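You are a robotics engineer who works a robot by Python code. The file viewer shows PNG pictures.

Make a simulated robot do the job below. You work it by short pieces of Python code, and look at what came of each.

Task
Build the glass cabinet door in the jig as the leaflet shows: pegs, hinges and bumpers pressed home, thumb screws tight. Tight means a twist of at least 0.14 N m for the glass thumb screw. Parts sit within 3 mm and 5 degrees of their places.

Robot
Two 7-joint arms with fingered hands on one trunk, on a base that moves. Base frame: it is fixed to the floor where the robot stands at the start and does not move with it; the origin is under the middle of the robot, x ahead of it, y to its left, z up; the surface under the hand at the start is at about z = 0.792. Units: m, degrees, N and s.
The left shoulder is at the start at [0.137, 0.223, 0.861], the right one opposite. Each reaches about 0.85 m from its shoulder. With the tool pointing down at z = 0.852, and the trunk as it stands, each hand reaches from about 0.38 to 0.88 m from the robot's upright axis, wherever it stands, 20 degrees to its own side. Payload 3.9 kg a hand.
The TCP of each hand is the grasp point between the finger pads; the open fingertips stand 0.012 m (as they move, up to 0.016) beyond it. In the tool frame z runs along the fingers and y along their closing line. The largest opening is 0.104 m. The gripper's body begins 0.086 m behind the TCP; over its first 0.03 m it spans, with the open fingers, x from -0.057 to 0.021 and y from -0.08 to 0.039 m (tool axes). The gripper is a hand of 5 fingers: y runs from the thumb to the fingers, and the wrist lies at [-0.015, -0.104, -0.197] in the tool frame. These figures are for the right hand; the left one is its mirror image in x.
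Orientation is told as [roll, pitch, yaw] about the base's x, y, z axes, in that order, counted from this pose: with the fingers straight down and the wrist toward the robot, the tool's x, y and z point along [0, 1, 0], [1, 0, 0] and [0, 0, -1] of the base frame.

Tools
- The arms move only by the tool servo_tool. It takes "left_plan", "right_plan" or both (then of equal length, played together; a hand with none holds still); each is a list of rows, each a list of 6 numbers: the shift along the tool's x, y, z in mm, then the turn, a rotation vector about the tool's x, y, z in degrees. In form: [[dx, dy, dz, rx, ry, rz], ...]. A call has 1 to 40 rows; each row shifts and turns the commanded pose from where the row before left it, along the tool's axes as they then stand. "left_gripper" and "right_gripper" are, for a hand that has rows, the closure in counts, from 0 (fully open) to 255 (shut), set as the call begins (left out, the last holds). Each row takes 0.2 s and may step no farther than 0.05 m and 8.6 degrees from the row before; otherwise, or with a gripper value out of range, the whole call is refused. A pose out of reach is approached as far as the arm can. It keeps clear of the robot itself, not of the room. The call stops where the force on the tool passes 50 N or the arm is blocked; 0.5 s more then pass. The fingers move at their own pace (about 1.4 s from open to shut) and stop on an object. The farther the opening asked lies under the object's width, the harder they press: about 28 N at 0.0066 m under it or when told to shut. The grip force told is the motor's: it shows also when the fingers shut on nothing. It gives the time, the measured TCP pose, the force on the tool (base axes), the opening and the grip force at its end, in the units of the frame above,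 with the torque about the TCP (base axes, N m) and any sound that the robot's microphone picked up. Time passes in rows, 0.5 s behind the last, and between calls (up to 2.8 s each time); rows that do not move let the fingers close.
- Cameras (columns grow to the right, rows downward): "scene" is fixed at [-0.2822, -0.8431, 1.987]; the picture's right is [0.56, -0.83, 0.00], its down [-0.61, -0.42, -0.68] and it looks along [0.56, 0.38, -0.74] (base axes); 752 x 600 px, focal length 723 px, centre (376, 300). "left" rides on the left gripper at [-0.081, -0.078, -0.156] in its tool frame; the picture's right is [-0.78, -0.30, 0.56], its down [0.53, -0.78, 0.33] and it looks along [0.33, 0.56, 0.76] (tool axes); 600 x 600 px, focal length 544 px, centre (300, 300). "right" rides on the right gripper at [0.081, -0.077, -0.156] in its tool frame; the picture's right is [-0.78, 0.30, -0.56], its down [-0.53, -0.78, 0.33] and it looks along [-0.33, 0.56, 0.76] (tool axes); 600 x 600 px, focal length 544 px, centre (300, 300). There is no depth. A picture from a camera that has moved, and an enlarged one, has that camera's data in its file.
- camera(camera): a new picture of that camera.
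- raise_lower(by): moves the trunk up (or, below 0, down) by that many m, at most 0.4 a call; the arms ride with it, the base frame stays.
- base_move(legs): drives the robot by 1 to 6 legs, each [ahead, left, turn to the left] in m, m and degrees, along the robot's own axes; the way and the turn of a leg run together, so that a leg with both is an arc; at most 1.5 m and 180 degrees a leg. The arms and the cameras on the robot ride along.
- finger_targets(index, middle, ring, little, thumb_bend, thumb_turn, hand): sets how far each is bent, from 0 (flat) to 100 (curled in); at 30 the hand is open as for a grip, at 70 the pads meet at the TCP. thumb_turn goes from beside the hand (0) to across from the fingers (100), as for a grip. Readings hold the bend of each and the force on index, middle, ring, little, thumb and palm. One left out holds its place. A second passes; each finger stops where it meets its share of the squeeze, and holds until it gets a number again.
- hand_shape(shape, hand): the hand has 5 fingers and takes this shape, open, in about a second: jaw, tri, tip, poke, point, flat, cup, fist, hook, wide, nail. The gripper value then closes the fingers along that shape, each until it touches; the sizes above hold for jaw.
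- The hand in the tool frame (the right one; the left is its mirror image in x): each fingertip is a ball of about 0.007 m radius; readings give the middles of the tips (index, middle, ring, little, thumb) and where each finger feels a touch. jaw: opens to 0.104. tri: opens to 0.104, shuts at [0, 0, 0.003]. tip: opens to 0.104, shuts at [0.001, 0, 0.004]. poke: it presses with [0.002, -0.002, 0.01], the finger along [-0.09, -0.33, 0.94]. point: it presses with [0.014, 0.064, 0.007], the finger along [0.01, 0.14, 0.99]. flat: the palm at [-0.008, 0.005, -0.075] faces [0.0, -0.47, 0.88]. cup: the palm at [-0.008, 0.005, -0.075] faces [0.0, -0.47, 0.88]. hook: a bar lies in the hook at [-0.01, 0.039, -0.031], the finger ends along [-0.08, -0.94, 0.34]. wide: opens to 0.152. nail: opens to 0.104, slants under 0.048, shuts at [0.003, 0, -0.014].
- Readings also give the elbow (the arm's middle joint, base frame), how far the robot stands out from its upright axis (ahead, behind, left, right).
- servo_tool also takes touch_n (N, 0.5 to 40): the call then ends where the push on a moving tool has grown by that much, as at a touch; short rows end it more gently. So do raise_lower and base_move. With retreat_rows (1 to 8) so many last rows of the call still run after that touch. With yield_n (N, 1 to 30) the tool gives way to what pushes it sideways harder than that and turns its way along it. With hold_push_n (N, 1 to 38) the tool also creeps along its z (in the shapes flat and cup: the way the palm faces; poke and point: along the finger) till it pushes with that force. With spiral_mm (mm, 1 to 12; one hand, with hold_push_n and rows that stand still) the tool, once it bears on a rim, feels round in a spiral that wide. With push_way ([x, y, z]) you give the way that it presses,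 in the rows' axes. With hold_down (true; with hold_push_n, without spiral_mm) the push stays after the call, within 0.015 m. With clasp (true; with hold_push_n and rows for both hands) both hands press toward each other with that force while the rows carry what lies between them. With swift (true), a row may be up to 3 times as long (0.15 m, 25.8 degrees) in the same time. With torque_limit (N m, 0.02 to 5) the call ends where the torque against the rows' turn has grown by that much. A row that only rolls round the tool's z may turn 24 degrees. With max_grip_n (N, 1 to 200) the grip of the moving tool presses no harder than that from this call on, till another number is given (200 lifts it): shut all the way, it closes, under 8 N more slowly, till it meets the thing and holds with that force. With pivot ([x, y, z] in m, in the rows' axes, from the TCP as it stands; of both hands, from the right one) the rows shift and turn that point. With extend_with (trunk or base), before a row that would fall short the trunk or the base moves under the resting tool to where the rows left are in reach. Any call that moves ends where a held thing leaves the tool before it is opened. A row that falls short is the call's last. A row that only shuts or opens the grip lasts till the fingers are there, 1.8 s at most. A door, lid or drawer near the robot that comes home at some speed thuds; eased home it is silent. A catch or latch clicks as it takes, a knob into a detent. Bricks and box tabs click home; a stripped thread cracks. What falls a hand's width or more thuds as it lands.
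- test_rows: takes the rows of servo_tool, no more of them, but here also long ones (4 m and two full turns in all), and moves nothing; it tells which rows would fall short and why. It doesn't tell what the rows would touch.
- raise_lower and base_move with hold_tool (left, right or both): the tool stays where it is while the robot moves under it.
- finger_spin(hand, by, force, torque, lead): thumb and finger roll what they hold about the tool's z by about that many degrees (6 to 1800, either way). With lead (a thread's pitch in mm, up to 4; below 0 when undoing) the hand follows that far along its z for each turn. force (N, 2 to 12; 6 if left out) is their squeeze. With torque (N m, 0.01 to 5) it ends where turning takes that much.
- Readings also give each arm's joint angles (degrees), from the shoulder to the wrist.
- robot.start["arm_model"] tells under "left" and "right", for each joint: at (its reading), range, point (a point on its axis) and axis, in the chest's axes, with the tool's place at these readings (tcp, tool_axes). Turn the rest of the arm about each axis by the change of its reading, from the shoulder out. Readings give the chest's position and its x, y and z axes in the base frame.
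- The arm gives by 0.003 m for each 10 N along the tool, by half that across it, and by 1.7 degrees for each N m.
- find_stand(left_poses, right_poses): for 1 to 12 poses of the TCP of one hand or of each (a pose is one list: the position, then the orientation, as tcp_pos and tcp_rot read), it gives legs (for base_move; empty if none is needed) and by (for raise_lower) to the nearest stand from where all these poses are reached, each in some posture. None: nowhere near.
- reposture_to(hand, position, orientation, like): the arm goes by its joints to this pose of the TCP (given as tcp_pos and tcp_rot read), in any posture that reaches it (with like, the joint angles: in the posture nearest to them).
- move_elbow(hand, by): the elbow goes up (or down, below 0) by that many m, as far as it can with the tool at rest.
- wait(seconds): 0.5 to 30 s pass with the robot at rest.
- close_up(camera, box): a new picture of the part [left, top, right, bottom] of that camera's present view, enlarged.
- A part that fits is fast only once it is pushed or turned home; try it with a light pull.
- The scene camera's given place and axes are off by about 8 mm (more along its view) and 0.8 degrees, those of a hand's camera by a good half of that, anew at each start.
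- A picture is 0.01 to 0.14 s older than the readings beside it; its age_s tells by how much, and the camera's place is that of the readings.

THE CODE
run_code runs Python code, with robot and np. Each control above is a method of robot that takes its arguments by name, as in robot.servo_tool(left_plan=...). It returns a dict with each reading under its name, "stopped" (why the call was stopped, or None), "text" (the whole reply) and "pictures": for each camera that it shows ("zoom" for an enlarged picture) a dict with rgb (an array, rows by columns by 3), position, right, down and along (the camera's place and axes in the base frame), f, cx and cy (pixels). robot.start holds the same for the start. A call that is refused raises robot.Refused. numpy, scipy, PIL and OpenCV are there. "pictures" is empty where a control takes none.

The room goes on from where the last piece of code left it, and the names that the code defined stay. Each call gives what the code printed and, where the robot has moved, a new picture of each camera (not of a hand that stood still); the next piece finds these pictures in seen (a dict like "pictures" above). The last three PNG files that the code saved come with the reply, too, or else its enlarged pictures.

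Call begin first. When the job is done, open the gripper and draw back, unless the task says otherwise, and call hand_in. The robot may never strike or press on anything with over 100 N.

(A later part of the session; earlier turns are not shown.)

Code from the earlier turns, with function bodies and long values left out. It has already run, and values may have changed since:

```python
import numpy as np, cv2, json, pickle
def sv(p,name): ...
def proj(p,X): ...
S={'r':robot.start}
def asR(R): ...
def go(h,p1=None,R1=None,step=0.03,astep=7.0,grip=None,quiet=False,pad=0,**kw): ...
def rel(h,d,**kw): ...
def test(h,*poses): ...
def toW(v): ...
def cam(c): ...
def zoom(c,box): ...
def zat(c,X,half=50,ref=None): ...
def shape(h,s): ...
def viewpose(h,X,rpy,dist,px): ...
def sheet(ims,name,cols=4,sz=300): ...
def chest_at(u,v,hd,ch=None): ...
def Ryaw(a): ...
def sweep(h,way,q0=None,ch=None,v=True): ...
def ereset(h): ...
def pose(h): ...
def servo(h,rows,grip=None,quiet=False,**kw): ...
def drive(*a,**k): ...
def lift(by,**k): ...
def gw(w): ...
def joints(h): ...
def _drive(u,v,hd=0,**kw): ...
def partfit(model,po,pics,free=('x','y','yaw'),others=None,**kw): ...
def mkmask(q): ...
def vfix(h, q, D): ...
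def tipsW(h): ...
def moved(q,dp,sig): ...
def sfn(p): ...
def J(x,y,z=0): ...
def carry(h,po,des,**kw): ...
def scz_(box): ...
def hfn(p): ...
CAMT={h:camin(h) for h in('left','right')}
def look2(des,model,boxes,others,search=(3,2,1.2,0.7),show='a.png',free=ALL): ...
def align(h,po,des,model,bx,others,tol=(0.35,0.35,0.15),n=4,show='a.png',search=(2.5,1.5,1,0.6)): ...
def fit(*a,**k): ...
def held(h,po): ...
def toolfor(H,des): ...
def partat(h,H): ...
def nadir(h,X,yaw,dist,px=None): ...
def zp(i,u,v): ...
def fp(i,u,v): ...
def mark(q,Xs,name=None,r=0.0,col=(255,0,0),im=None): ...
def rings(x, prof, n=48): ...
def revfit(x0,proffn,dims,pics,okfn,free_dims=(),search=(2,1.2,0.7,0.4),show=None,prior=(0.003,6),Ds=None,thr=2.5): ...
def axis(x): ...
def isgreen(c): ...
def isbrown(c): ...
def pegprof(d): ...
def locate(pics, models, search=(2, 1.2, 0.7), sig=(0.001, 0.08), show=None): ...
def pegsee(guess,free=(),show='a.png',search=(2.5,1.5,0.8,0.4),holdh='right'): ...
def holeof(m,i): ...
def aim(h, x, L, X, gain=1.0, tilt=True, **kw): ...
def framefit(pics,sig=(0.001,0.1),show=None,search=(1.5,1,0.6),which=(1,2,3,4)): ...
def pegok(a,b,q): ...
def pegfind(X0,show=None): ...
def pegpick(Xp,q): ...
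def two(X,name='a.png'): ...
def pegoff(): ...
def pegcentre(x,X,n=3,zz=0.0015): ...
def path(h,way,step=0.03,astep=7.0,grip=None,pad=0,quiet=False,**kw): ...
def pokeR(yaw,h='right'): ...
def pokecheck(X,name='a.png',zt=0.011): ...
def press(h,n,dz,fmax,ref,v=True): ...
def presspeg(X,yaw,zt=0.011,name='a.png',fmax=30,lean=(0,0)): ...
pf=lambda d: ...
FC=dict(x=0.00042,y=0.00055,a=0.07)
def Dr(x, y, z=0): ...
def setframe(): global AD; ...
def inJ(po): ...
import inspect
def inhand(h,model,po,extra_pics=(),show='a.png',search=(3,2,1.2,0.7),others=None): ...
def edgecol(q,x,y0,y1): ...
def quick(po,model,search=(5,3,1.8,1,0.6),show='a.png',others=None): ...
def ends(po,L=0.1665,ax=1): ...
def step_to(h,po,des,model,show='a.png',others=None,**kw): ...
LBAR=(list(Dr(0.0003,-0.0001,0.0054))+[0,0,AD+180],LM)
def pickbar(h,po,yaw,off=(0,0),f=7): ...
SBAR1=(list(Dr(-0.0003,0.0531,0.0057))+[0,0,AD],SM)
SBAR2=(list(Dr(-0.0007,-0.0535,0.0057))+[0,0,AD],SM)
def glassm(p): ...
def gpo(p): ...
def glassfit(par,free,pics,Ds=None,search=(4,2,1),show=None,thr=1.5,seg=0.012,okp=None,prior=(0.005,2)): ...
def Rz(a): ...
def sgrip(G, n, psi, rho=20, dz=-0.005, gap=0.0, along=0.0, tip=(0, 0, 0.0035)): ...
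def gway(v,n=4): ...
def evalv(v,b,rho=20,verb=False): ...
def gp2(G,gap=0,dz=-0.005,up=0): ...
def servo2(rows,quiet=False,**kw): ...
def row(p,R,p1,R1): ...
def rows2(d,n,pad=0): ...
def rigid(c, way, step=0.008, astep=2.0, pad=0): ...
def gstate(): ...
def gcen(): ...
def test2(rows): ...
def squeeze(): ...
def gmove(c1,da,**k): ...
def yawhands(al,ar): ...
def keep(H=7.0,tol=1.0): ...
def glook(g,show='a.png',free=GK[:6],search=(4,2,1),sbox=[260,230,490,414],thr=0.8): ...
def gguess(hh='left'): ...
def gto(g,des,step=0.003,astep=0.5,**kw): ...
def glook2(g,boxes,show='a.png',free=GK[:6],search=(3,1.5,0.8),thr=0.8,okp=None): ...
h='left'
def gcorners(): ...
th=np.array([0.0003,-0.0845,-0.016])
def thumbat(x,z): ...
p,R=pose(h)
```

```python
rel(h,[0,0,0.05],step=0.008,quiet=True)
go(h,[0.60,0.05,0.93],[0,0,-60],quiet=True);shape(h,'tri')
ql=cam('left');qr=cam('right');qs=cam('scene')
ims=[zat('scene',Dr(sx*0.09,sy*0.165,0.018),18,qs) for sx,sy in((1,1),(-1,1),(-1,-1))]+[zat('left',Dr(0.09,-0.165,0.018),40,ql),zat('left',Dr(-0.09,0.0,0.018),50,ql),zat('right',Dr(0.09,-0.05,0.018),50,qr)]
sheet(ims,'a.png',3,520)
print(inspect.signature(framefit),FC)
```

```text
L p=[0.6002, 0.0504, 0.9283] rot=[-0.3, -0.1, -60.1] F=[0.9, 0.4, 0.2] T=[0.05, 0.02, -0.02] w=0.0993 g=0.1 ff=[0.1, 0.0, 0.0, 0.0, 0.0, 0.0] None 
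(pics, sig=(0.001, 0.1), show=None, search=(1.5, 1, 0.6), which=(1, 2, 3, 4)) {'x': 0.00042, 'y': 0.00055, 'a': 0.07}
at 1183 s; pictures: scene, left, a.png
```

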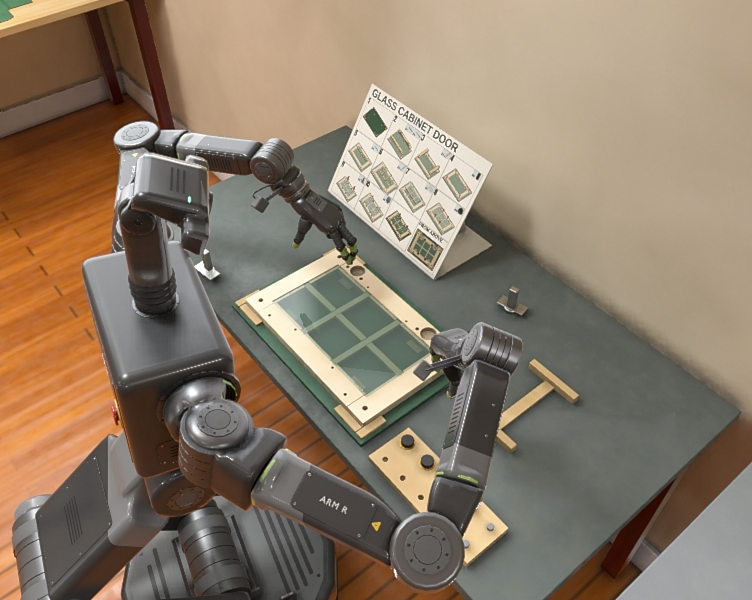

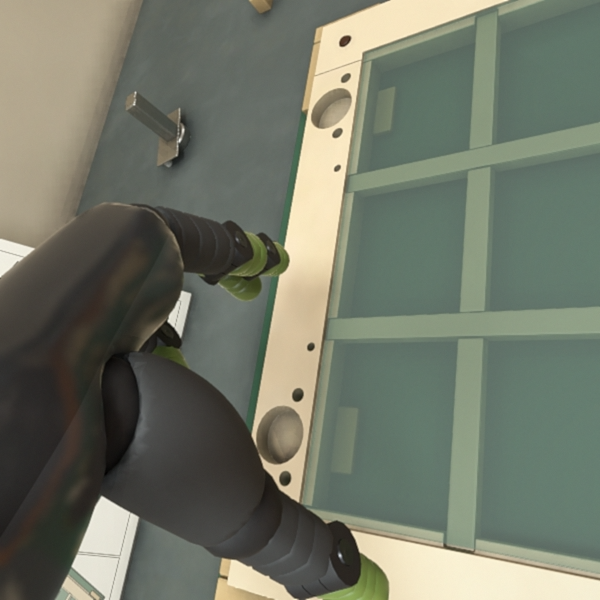

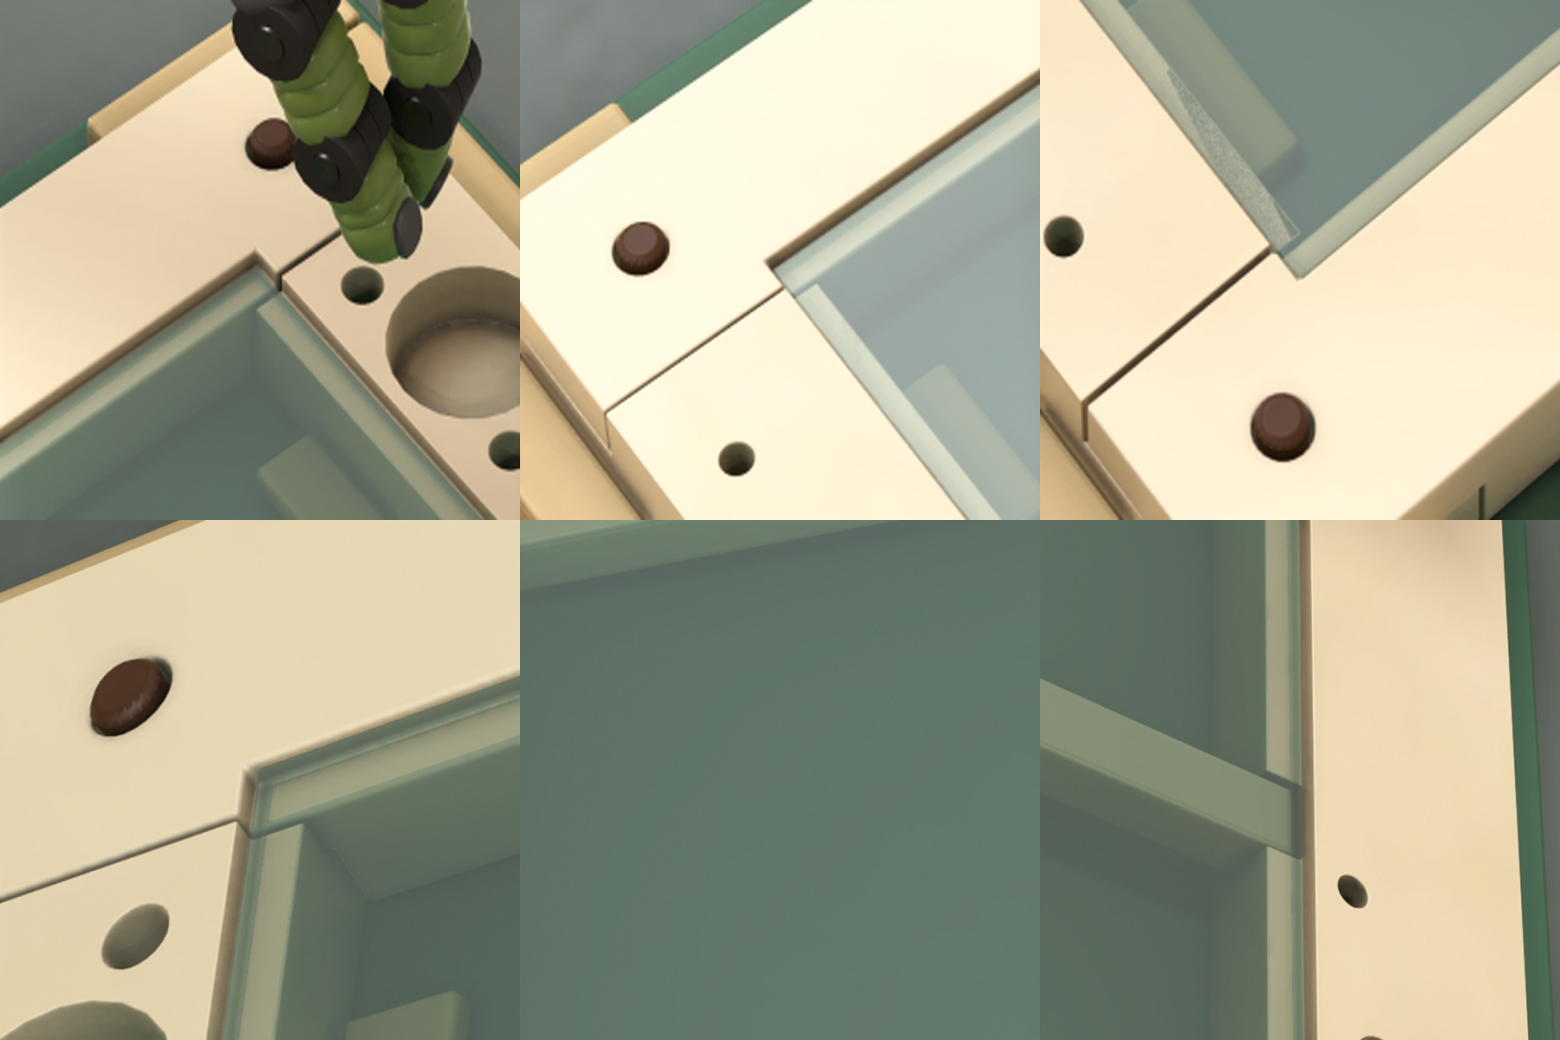

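```python
VERB=True
pics=[ql,qr,zoom('left',[280,0,480,200]),zoom('left',[230,320,430,520]),zoom('right',[0,60,260,320]),scz_([225,235,485,443])]
res=framefit(pics,show='a.png');print(res)
VERB=False
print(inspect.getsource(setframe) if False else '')
```

```text
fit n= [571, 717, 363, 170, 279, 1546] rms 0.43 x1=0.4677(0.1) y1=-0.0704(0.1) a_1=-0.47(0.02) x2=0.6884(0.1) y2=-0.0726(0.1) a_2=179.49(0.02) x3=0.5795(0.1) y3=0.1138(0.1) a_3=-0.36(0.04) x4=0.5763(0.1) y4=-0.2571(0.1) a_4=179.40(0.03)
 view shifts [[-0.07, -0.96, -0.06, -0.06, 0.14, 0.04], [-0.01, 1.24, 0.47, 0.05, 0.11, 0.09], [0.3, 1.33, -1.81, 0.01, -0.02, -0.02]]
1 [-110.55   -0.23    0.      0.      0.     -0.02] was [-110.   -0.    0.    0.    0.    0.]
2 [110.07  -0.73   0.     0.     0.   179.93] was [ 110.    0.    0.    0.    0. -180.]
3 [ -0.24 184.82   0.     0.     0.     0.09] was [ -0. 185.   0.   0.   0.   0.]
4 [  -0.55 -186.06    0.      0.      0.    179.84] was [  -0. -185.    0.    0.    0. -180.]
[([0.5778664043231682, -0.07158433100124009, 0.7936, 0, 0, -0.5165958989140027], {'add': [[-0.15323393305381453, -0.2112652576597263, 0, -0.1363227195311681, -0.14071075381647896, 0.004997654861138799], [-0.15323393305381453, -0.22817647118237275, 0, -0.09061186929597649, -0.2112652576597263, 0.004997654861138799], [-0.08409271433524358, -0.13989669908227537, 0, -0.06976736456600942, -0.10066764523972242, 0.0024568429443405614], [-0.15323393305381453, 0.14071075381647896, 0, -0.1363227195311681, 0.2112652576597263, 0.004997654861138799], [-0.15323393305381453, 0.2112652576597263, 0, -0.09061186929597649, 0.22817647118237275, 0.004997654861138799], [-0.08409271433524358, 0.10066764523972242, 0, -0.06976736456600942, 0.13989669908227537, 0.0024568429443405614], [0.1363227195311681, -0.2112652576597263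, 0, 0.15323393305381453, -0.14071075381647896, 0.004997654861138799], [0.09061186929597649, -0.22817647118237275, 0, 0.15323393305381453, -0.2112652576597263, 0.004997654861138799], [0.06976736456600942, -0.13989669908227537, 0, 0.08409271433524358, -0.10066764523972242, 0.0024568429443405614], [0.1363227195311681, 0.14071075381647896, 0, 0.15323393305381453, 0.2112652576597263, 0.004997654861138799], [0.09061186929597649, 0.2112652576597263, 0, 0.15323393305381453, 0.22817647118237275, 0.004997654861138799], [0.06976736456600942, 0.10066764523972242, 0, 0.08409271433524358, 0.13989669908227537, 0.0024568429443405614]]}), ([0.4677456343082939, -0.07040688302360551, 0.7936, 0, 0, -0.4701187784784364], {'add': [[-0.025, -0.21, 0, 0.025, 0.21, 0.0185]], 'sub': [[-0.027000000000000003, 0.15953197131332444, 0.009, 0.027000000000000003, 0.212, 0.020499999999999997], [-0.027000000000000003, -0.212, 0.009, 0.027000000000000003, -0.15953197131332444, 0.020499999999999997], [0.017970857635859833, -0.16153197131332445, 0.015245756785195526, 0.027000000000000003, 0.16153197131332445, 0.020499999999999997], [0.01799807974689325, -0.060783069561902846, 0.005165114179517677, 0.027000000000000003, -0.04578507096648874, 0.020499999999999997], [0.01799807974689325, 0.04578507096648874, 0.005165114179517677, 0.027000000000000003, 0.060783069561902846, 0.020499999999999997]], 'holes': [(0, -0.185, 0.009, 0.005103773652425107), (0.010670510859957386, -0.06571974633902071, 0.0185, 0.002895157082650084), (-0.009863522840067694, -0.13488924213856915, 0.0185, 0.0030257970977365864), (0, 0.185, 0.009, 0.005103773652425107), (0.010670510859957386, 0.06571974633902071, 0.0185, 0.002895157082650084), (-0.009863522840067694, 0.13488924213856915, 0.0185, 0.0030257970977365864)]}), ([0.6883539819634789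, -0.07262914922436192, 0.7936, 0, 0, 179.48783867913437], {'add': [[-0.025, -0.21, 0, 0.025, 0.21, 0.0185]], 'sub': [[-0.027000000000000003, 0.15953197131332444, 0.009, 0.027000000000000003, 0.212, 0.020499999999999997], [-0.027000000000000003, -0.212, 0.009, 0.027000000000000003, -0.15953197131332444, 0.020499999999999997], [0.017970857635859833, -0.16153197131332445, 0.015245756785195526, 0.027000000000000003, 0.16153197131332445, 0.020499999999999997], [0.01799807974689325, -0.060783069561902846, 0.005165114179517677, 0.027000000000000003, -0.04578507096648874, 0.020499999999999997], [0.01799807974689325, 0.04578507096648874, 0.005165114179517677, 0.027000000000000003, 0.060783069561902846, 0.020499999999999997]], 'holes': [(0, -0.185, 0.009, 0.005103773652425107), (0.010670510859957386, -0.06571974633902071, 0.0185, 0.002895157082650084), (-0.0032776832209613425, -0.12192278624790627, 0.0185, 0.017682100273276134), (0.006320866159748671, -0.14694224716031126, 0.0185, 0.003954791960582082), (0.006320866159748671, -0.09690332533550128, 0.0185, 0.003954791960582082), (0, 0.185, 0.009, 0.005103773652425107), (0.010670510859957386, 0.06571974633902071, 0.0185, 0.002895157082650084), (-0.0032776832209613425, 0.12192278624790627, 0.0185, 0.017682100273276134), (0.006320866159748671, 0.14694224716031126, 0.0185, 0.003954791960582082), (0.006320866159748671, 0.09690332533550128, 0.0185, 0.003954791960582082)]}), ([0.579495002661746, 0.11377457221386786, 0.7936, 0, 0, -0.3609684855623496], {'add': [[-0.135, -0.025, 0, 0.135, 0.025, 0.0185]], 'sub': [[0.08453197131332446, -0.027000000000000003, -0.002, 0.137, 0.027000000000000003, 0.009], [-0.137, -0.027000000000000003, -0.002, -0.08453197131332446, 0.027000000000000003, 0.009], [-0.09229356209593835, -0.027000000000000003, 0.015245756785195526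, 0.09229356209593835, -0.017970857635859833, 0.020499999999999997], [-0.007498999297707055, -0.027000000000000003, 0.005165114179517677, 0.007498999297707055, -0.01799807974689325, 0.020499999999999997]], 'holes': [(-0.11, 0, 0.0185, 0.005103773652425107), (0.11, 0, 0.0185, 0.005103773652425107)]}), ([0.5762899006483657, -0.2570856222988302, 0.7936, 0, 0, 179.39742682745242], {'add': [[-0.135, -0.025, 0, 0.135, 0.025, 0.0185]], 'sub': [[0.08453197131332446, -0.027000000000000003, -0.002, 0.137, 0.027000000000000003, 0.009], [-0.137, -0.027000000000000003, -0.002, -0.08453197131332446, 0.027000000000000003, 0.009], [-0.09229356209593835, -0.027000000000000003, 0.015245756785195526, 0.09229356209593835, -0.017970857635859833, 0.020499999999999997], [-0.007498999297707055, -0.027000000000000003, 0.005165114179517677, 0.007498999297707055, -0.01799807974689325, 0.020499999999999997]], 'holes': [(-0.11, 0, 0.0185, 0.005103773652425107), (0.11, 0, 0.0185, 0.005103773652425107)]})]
at 1183 s; pictures: a.png
```

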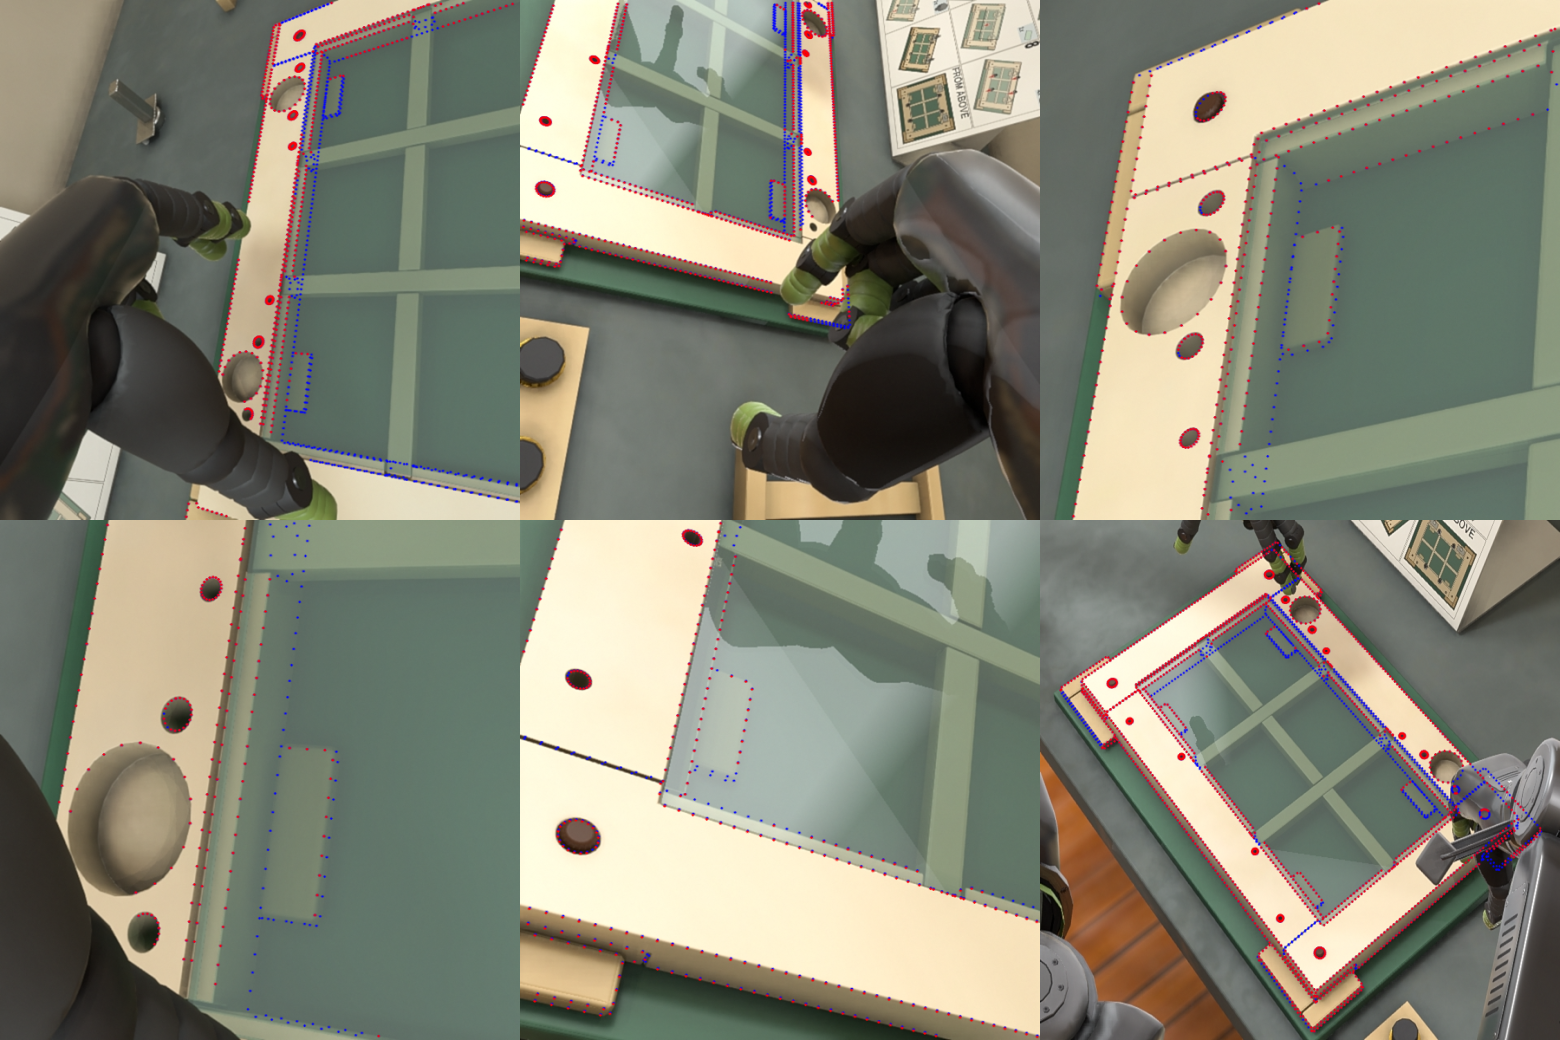

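```python
FRAME=res;FR4=FRAME+[LBAR,SBAR1,SBAR2]
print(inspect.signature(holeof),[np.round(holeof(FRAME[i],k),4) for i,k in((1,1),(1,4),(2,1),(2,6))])
go('left',[0.55,0.12,0.95],[0,0,-70],quiet=True)
drive(0.09,-0.14,3)
h='right'
X=np.array([0.4843,-0.3613,0.806])
way=[([0.50,-0.36,0.93],[0,0,60]),(X+[0,0,0.045],[0,0,60])]
t=test(h,*way,(X,[0,0,60]),(X+[0,0,0.05],[0,0,60]),(holeof(FRAME[2],1)+[0,0,0.04],[0,0,60]),(holeof(FRAME[2],1)+[0,0,0.01],[0,0,60]))
if 'every row' in t['text']:
    path(h,way,pad=2);joints(h)
PL=viewpose('left',X,[0,-22,-80],0.36,(450,250));print(PL)
t=test('left',(PL,[0,-22,-80]))
if 'every row' in t['text']: go('left',PL,[0,-22,-80],pad=1)
two(X)
```

```text
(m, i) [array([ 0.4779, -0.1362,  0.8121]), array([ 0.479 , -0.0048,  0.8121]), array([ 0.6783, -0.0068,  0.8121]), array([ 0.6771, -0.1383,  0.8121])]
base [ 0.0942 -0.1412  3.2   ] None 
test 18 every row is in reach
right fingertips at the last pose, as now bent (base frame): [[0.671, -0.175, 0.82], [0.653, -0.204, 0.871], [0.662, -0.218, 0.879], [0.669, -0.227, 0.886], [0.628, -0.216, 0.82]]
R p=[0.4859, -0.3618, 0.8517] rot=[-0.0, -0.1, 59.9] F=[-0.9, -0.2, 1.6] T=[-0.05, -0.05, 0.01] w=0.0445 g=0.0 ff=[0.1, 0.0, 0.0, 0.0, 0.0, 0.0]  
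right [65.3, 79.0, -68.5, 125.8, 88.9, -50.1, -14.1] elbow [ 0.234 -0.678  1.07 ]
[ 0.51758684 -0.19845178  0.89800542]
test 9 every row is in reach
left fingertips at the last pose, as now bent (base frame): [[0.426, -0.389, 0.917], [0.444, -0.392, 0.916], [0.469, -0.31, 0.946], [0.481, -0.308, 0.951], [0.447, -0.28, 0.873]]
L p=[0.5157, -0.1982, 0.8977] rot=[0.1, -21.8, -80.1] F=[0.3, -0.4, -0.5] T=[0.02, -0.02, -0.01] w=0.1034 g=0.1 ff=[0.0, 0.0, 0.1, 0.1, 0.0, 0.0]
at 1192 s; pictures: scene, right, left, a.png
```

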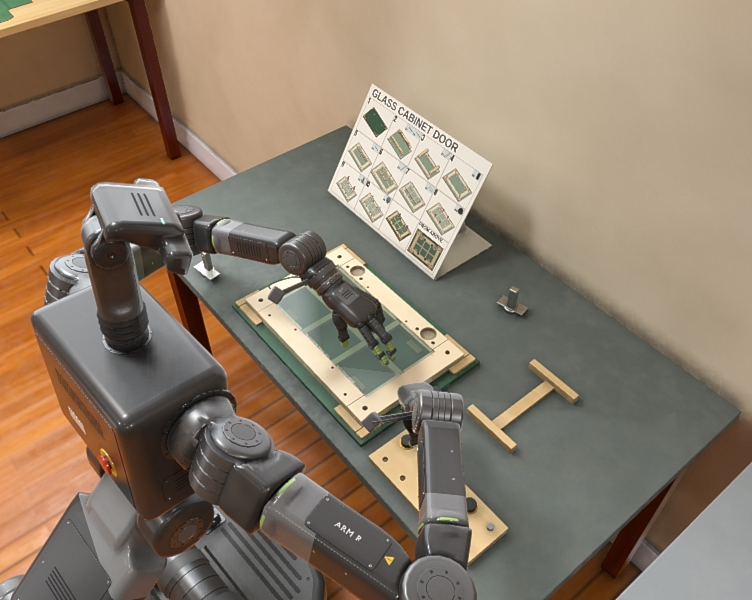

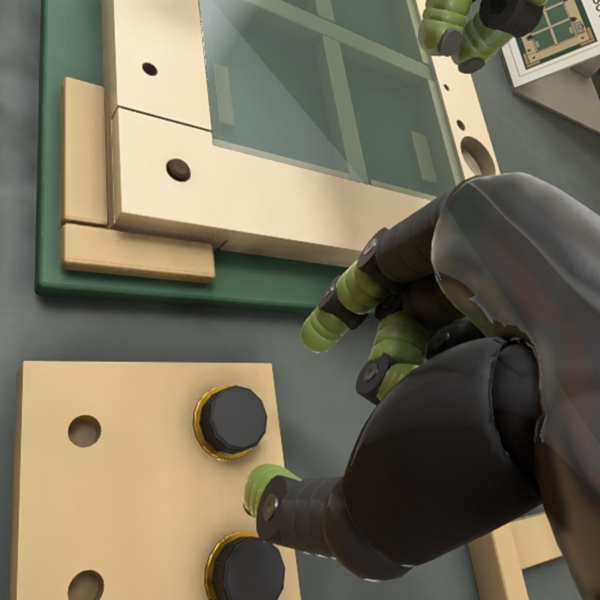

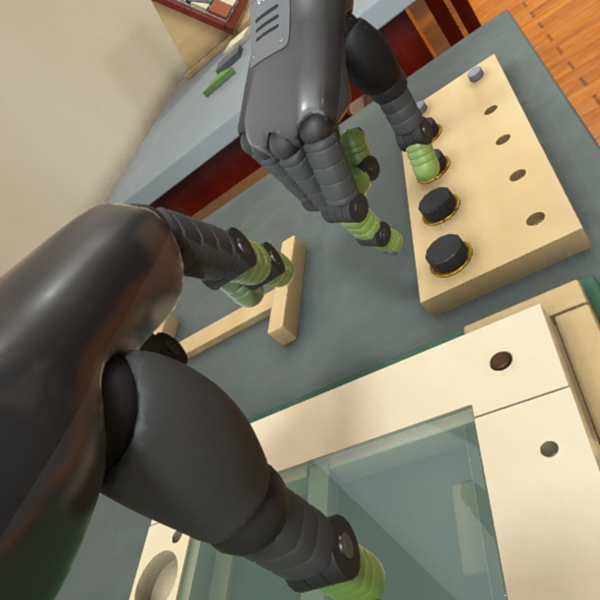

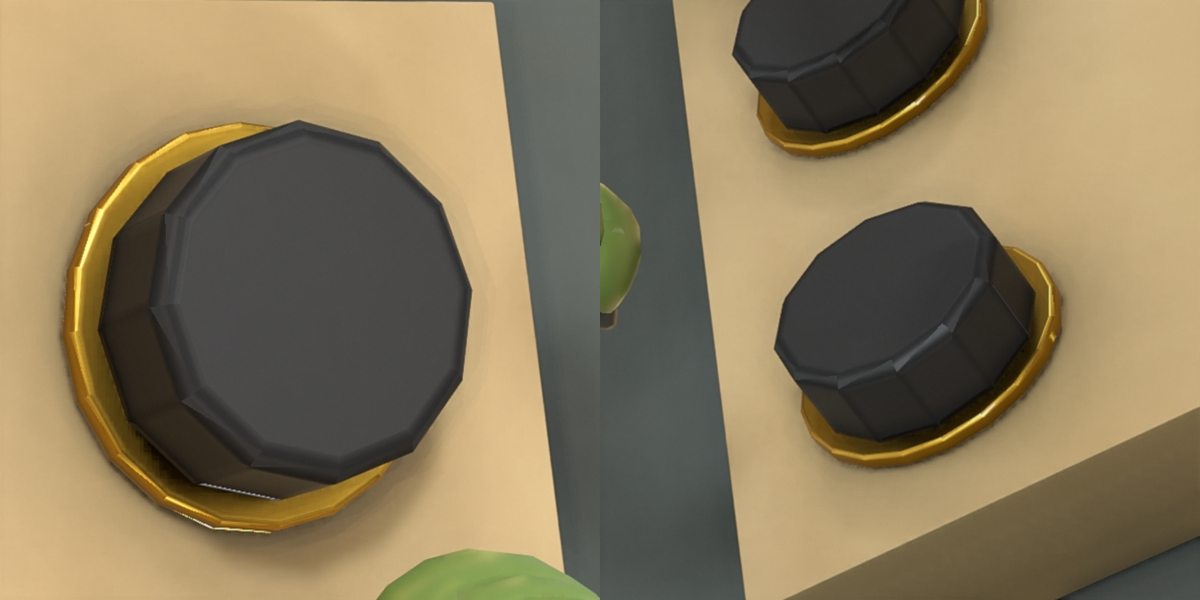

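```python
def isdark(c): return max(c)<105 and abs(c[0]-c[2])<22 and c[1]<c[0]+9
def isbrass(c): return c[0]>c[2]*2.0 and c[0]>70
def knobok(a,b,q): return (isdark(a) and not isdark(b) and not isgreen(b)) or (isbrass(a) and not isbrass(b) and not isgreen(b) and not isdark(b))
def knobprof(d): return [[(d['r']-0.0005,0),(d['r'],0.0005),(d['r'],d['h'])],[(d['R'],d['h']+0.0003),(d['R'],d['h']+d['f']-0.0003)]]
KD=dict(r=0.0123,h=0.009,R=0.015,f=0.0015)
qr=cam('right');ql=cam('left');pics=[zat('right',X,55,qr),zat('left',X,50,ql)]
Ds=locate([qr,ql],FRAME)
x,KD=revfit([0.4843,-0.3613,0.8063,0,0],knobprof,KD,pics,knobok,free_dims=('r','h','R'),show='a.png',Ds=Ds,prior=(0.003,0.3));print(np.round(Ds,4))
```

```text
revfit n [112, 110] rms 0.82 [ 0.4846 -0.3613  0.8085] tilt [-0.2 -0. ] {'r': np.float64(12.63), 'h': np.float64(10.2), 'R': np.float64(14.91)}
[[-0.0002  0.0002  0.0004  0.0016  0.0008  0.0006]
 [-0.0001 -0.0005 -0.0001  0.0005  0.0017 -0.0017]]
at 1192 s; pictures: a.png
```

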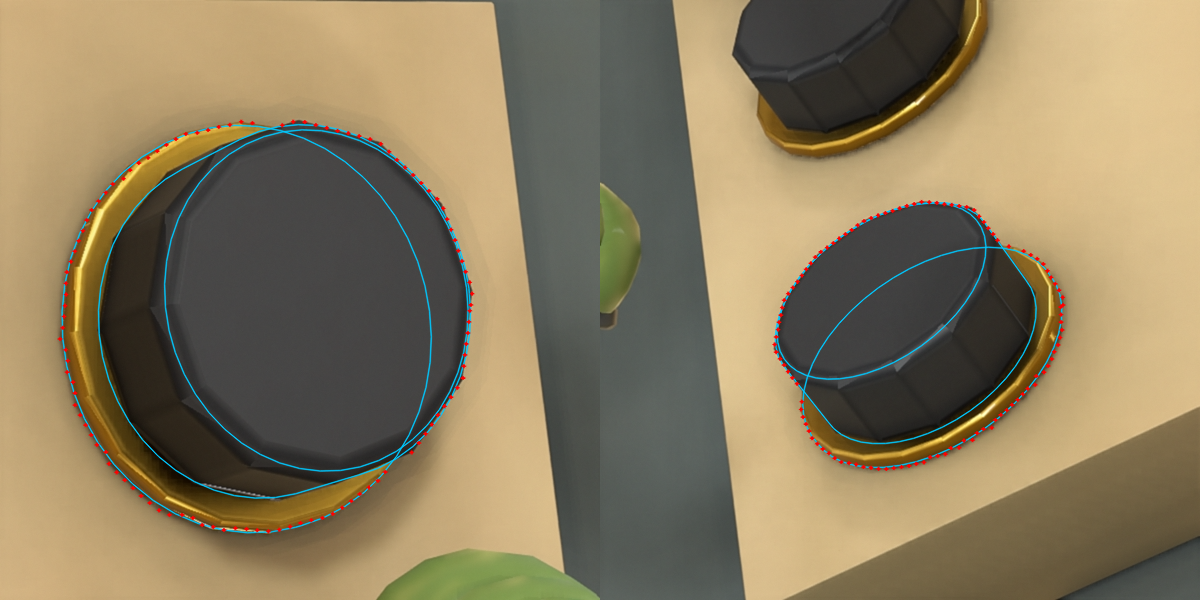

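```python
shape(h,'tri');servo(h,[[0]*6]*5,grip=gw(0.040),quiet=True)
vfix(h,qr,Ds[0]);ereset(h) if False else None
def pickknob(x,yaw=60,f=10):
    R=Ryaw(yaw);c=np.array(x[:3])
    go(h,c+[0,0,0.012],R,step=0.008,pad=2,quiet=True)
    r=rel(h,[0,0,-0.017],step=0.001,touch_n=3,quiet=True);print('touch at',pose(h)[0]-c,S[h+'_finger forces'])
    r=rel(h,[0,0,0.0015],step=0.0015,quiet=True)
    r=servo(h,[[0]*6]*7,grip=255,max_grip_n=f);print(S[h+'_touch'],pose(h)[0]-c)
    r=rel(h,[0,0,0.012],step=0.002,quiet=True);r=rel(h,[0,0,0.025],step=0.006,pad=2)
pickknob(x)
X1=pose(h)[0]-[0,0,0.008];two(X1)
```

```text
R p=[0.4859, -0.3618, 0.8517] rot=[-0.0, -0.1, 59.9] F=[-0.6, -0.3, 0.2] T=[0.0, 0.0, -0.01] w=0.0992 g=0.1 ff=[0.0, 0.0, 0.0, 0.0, 0.0, 0.0] None 
R p=[0.4824, -0.3609, 0.809] rot=[0.1, -0.1, 59.9] F=[-0.3, -0.3, 1.1] T=[-0.04, -0.02, 0.03] w=0.0404 g=0.0 ff=[0.0, 0.2, 0.0, 0.0, 0.8, 0.1] STOP:stopped in row 17 (right hand): the force on the tool changed by as much as was asked; the commanded pose now lies on the row's line, as far along as the tool got stopped in row 17 (right hand): the force on the tool changed by as much as was asked; the commanded pose now lies on the row's line, as far along as the tool got
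touch at [-0.00223739  0.0003702   0.00053646] [0.0, 0.2, 0.0, 0.0, 0.8, 0.1]
R p=[0.4814, -0.3611, 0.809] rot=[0.1, -0.1, 59.9] F=[0.4, 1.2, 1.0] T=[0.01, 0.0, 0.02] w=0.0197 g=6.7 ff=[1.9, 3.6, 0.1, 0.1, 4.7, 0.1]  
[[0.0053, 0.0118, 0.0037], [-0.0056, 0.0129, 0.0056], None, None, [-0.0005, -0.0121, 0.0024]] [-0.00316261  0.00017518  0.00058464]
R p=[0.4819, -0.3611, 0.8461] rot=[0.0, -0.1, 59.9] F=[-0.5, 0.7, -0.5] T=[0.02, 0.02, 0.01] w=0.0191 g=6.8 ff=[1.6, 3.8, 0.1, 0.0, 5.5, 0.0]
at 1207 s; pictures: scene, right, a.png
```

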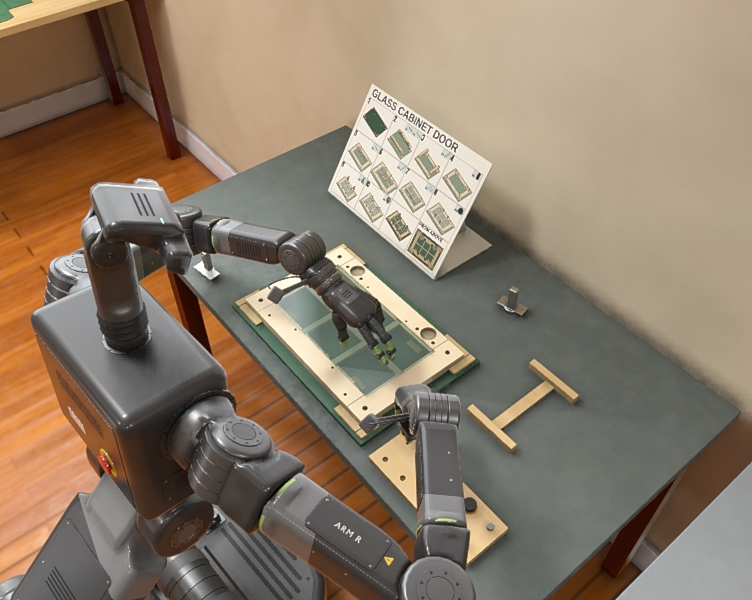

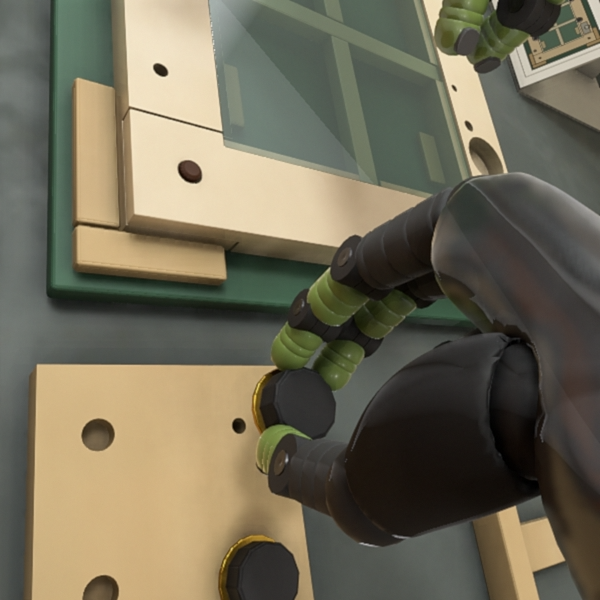

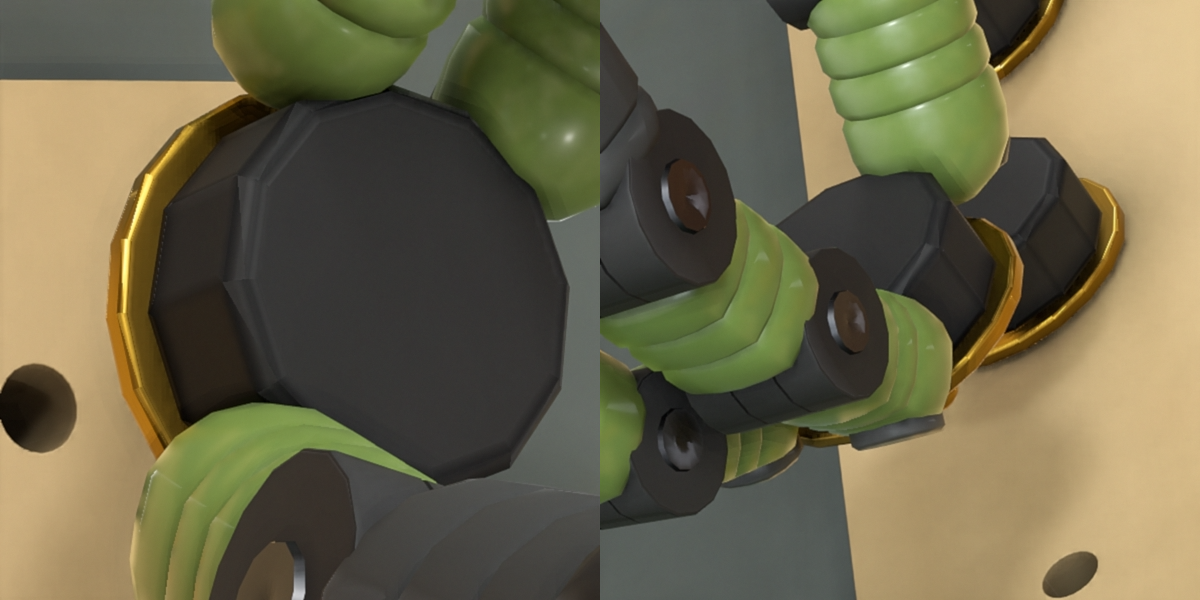

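```python
go(h,[0.52,-0.40,0.93],None,step=0.015,pad=2)
X1=pose(h)[0]-[0,0,0.010];ql=cam('left');qr=cam('right');print(proj(ql,X1),ql['position'])
pics=[zat('right',X1,60,qr),zat('left',X1,50,ql)]
x,_=revfit(list(pose(h)[0]+[0.002,0,-0.0005])+[0,0],knobprof,KD,pics,knobok,show='a.png',prior=(0.003,5))
sv(pics[1],'b.png')
```

```text
R p=[0.5197, -0.4006, 0.9292] rot=[0.1, -0.1, 59.9] F=[-0.2, -0.1, 0.1] T=[-0.01, -0.0, -0.01] w=0.0212 g=7.0 ff=[1.5, 3.8, 0.0, 0.0, 5.5, 0.0]  
[295.91478076 118.24223308] [ 0.40830504 -0.08016741  1.01808192]
revfit n [59, 41] rms 0.82 [ 0.5216 -0.4018  0.9292] tilt [-3.3  3.7] {}
at 1209 s; pictures: scene, right, a.png, b.png
```

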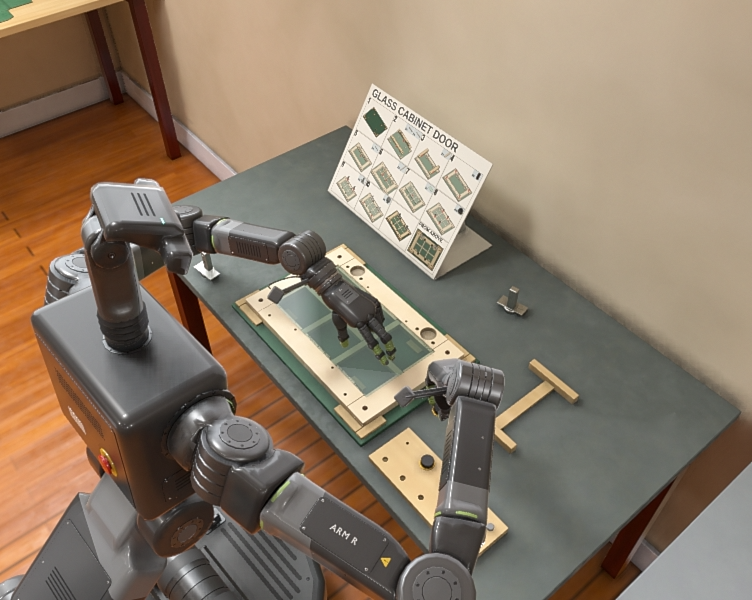

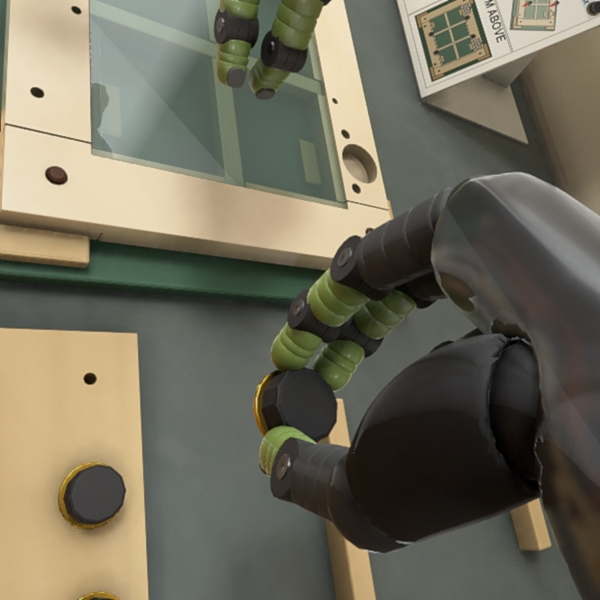

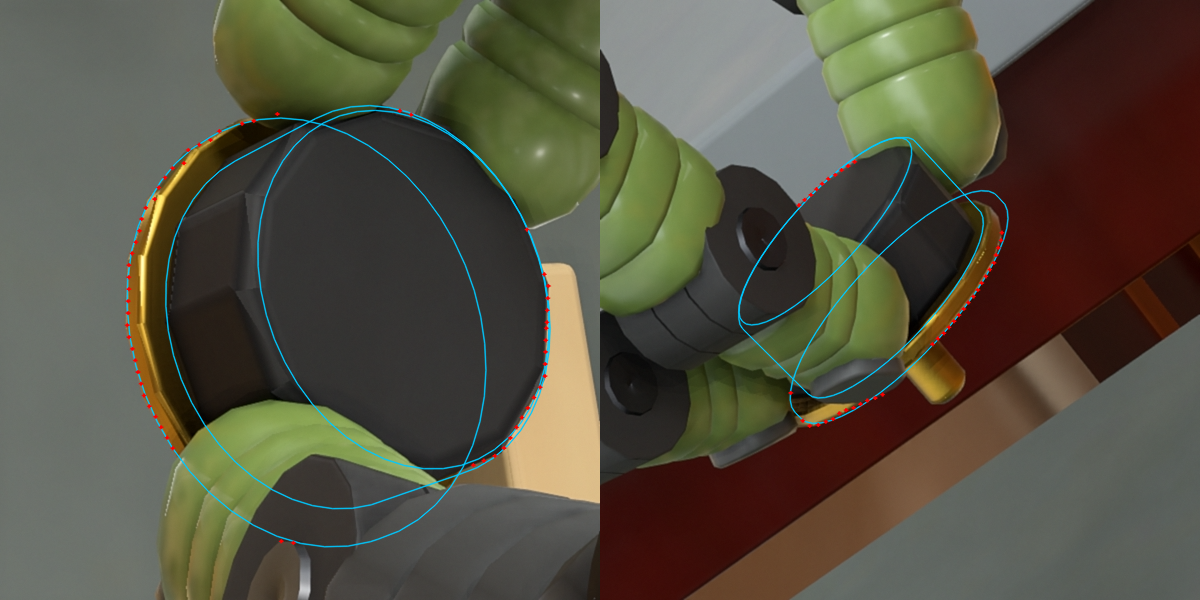

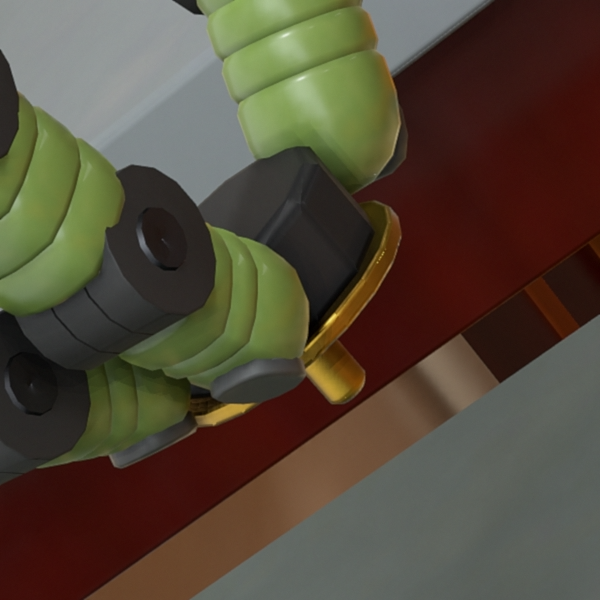

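```python
go(h,pose(h)[0],[0,0,25],pad=2)
def scrprof(d): 
    b=d['h']+d['f']
    return knobprof(d)+[[(d['s'],b),(d['s'],b+d['L']-0.0006),(d['s']-0.0006,b+d['L'])]]
KD.update(s=0.0025,L=0.010)
X1=pose(h)[0]-[0,0,0.010];ql=cam('left');qr=cam('right')
pics=[zat('right',X1,60,qr),zat('left',X1,50,ql)]
x0=list(pose(h)[0]+Rz(-35)@[0.002,-0.0005,-0.0005])+[0,0]
x,KD2=revfit(x0,scrprof,KD,pics,knobok,free_dims=('s','L'),show='a.png',prior=(0.003,5),search=(2.5,1.5,1,0.6,0.4))
sv(pics[1],'b.png')
```

```text
R p=[0.5206, -0.401, 0.9293] rot=[-0.1, -0.1, 24.9] F=[0.3, -0.0, -0.2] T=[-0.03, 0.0, -0.03] w=0.0209 g=6.8 ff=[1.6, 3.7, 0.1, 0.0, 5.2, 0.1]  
revfit n [32, 77] rms 0.74 [ 0.5219 -0.402   0.9304] tilt [-1.4  0.7] {'s': np.float64(2.46), 'L': np.float64(10.01)}
at 1211 s; pictures: scene, right, a.png, b.png
```

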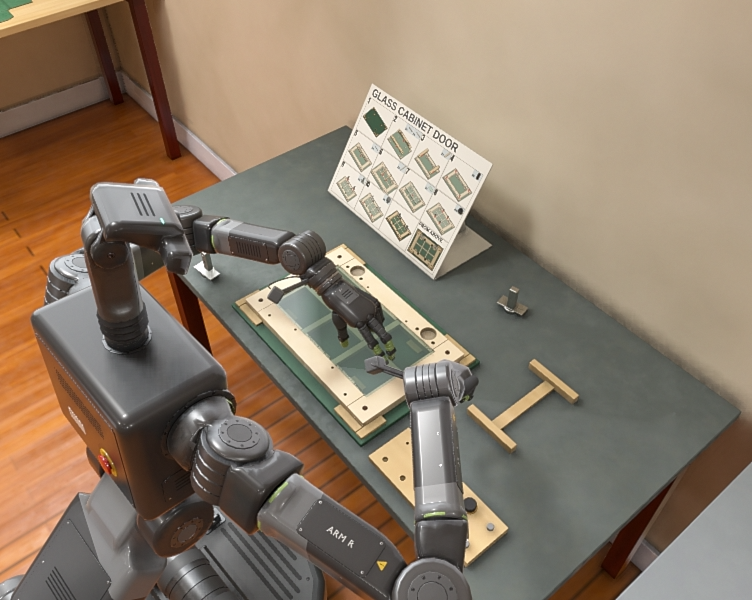

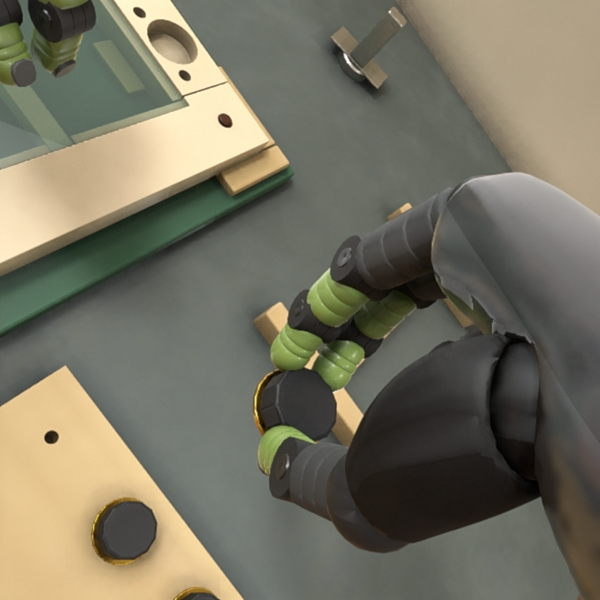

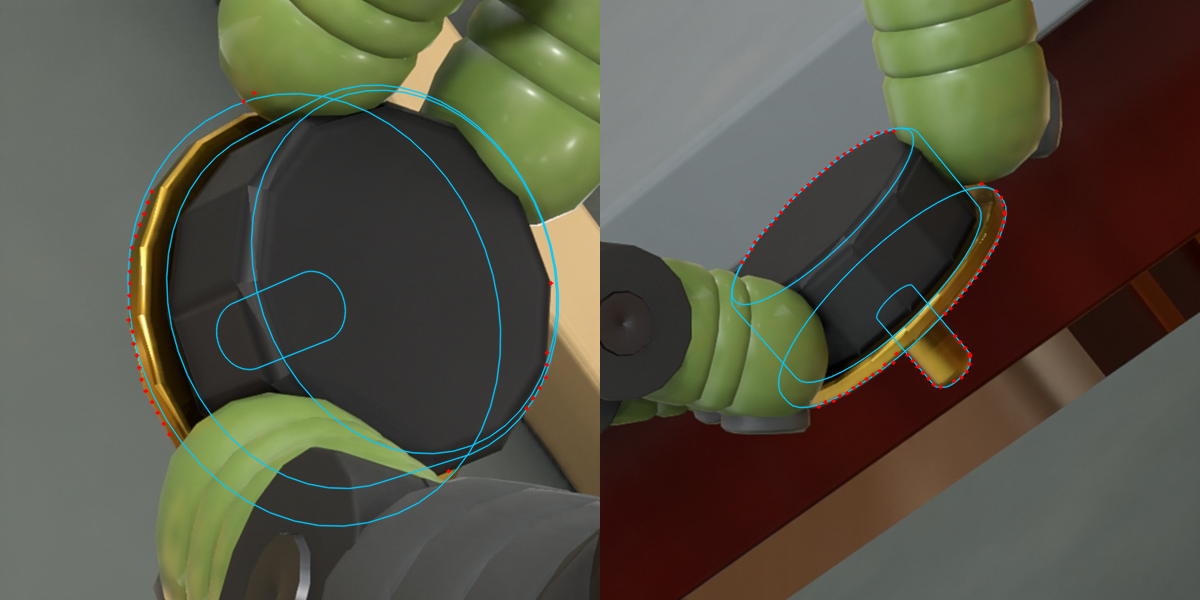

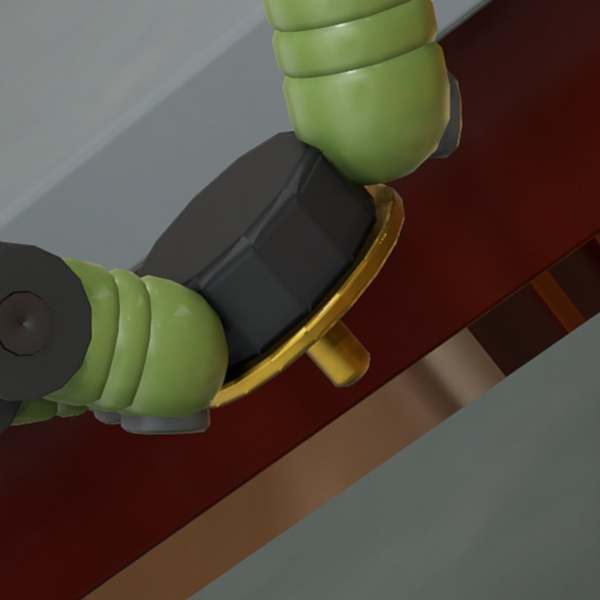

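```python
KD=KD2
SH=[holeof(FRAME[i],k) for i,k in((2,1),(2,6),(1,4),(1,1))]
def obs(X,az,el=19,dist=0.33,px=(470,250)):
    best=None
    for pit in np.arange(-55,-15,1.0):
        R=asR([0,pit,-90]);o,M=CAMT['left'];d=R@M@np.array([(px[0]-300)/544,(px[1]-300)/544,1]);d/=np.linalg.norm(d)
        e=np.degrees(np.arcsin(-d[2]))
        if best is None or abs(e-el)<best[0]: best=(abs(e-el),pit,np.degrees(np.arctan2(-d[1],-d[0])))
    rp=[0,best[1],-90+az-best[2]];return viewpose('left',X,rp,dist,px),rp
for X in SH:
    P,rp=obs(X,105);R=asR(rp);print(np.round(X,3),np.round(P,3),np.round(rp),'wrist',np.round(P+R@[0.015,-0.104,-0.197],3),'cam',np.round(P+R@CAMT['left'][0],3),'thumb base',np.round(P+R@[0,-0.045,-0.06],3))
    print(sweep('left',[(P,R)],v=False)[0],sweep('right',[(X+[0,0,0.02],Ryaw(25))],v=False)[0],sweep('right',[(X+[0,0,0.02],Ryaw(25))],ch=chest_at(0.04,-0.14,3),v=False)[0])
```

```text
[ 0.678 -0.007  0.812] [0.717 0.151 0.849] [  0. -40. -77.] wrist [0.686 0.356 0.933] cam [0.598 0.294 0.921] thumb base [0.701 0.222 0.866]
[np.float64(-19.260372700131757)] [np.float64(24.76830282062769)] [np.float64(18.721121530792917)]
[ 0.677 -0.138  0.812] [0.716 0.02  0.849] [  0. -40. -77.] wrist [0.685 0.224 0.933] cam [0.596 0.163 0.921] thumb base [0.699 0.091 0.866]
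[np.float64(36.17058096250655)] [np.float64(46.117299488532055)] [np.float64(40.69180012900371)]
[ 0.479 -0.005  0.812] [0.517 0.153 0.849] [  0. -40. -77.] wrist [0.487 0.358 0.933] cam [0.398 0.296 0.921] thumb base [0.501 0.224 0.866]
[np.float64(25.036699635781815)] [np.float64(23.863754717749842)] [np.float64(29.742378368687923)]
[ 0.478 -0.136  0.812] [0.516 0.022 0.849] [  0. -40. -77.] wrist [0.486 0.226 0.933] cam [0.397 0.165 0.921] thumb base [0.5   0.093 0.866]
[np.float64(35.55530970906807)] [np.float64(14.945973556644617)] [np.float64(24.574128243277542)]
at 1211 s; pictures: none, as the robot has not moved
```

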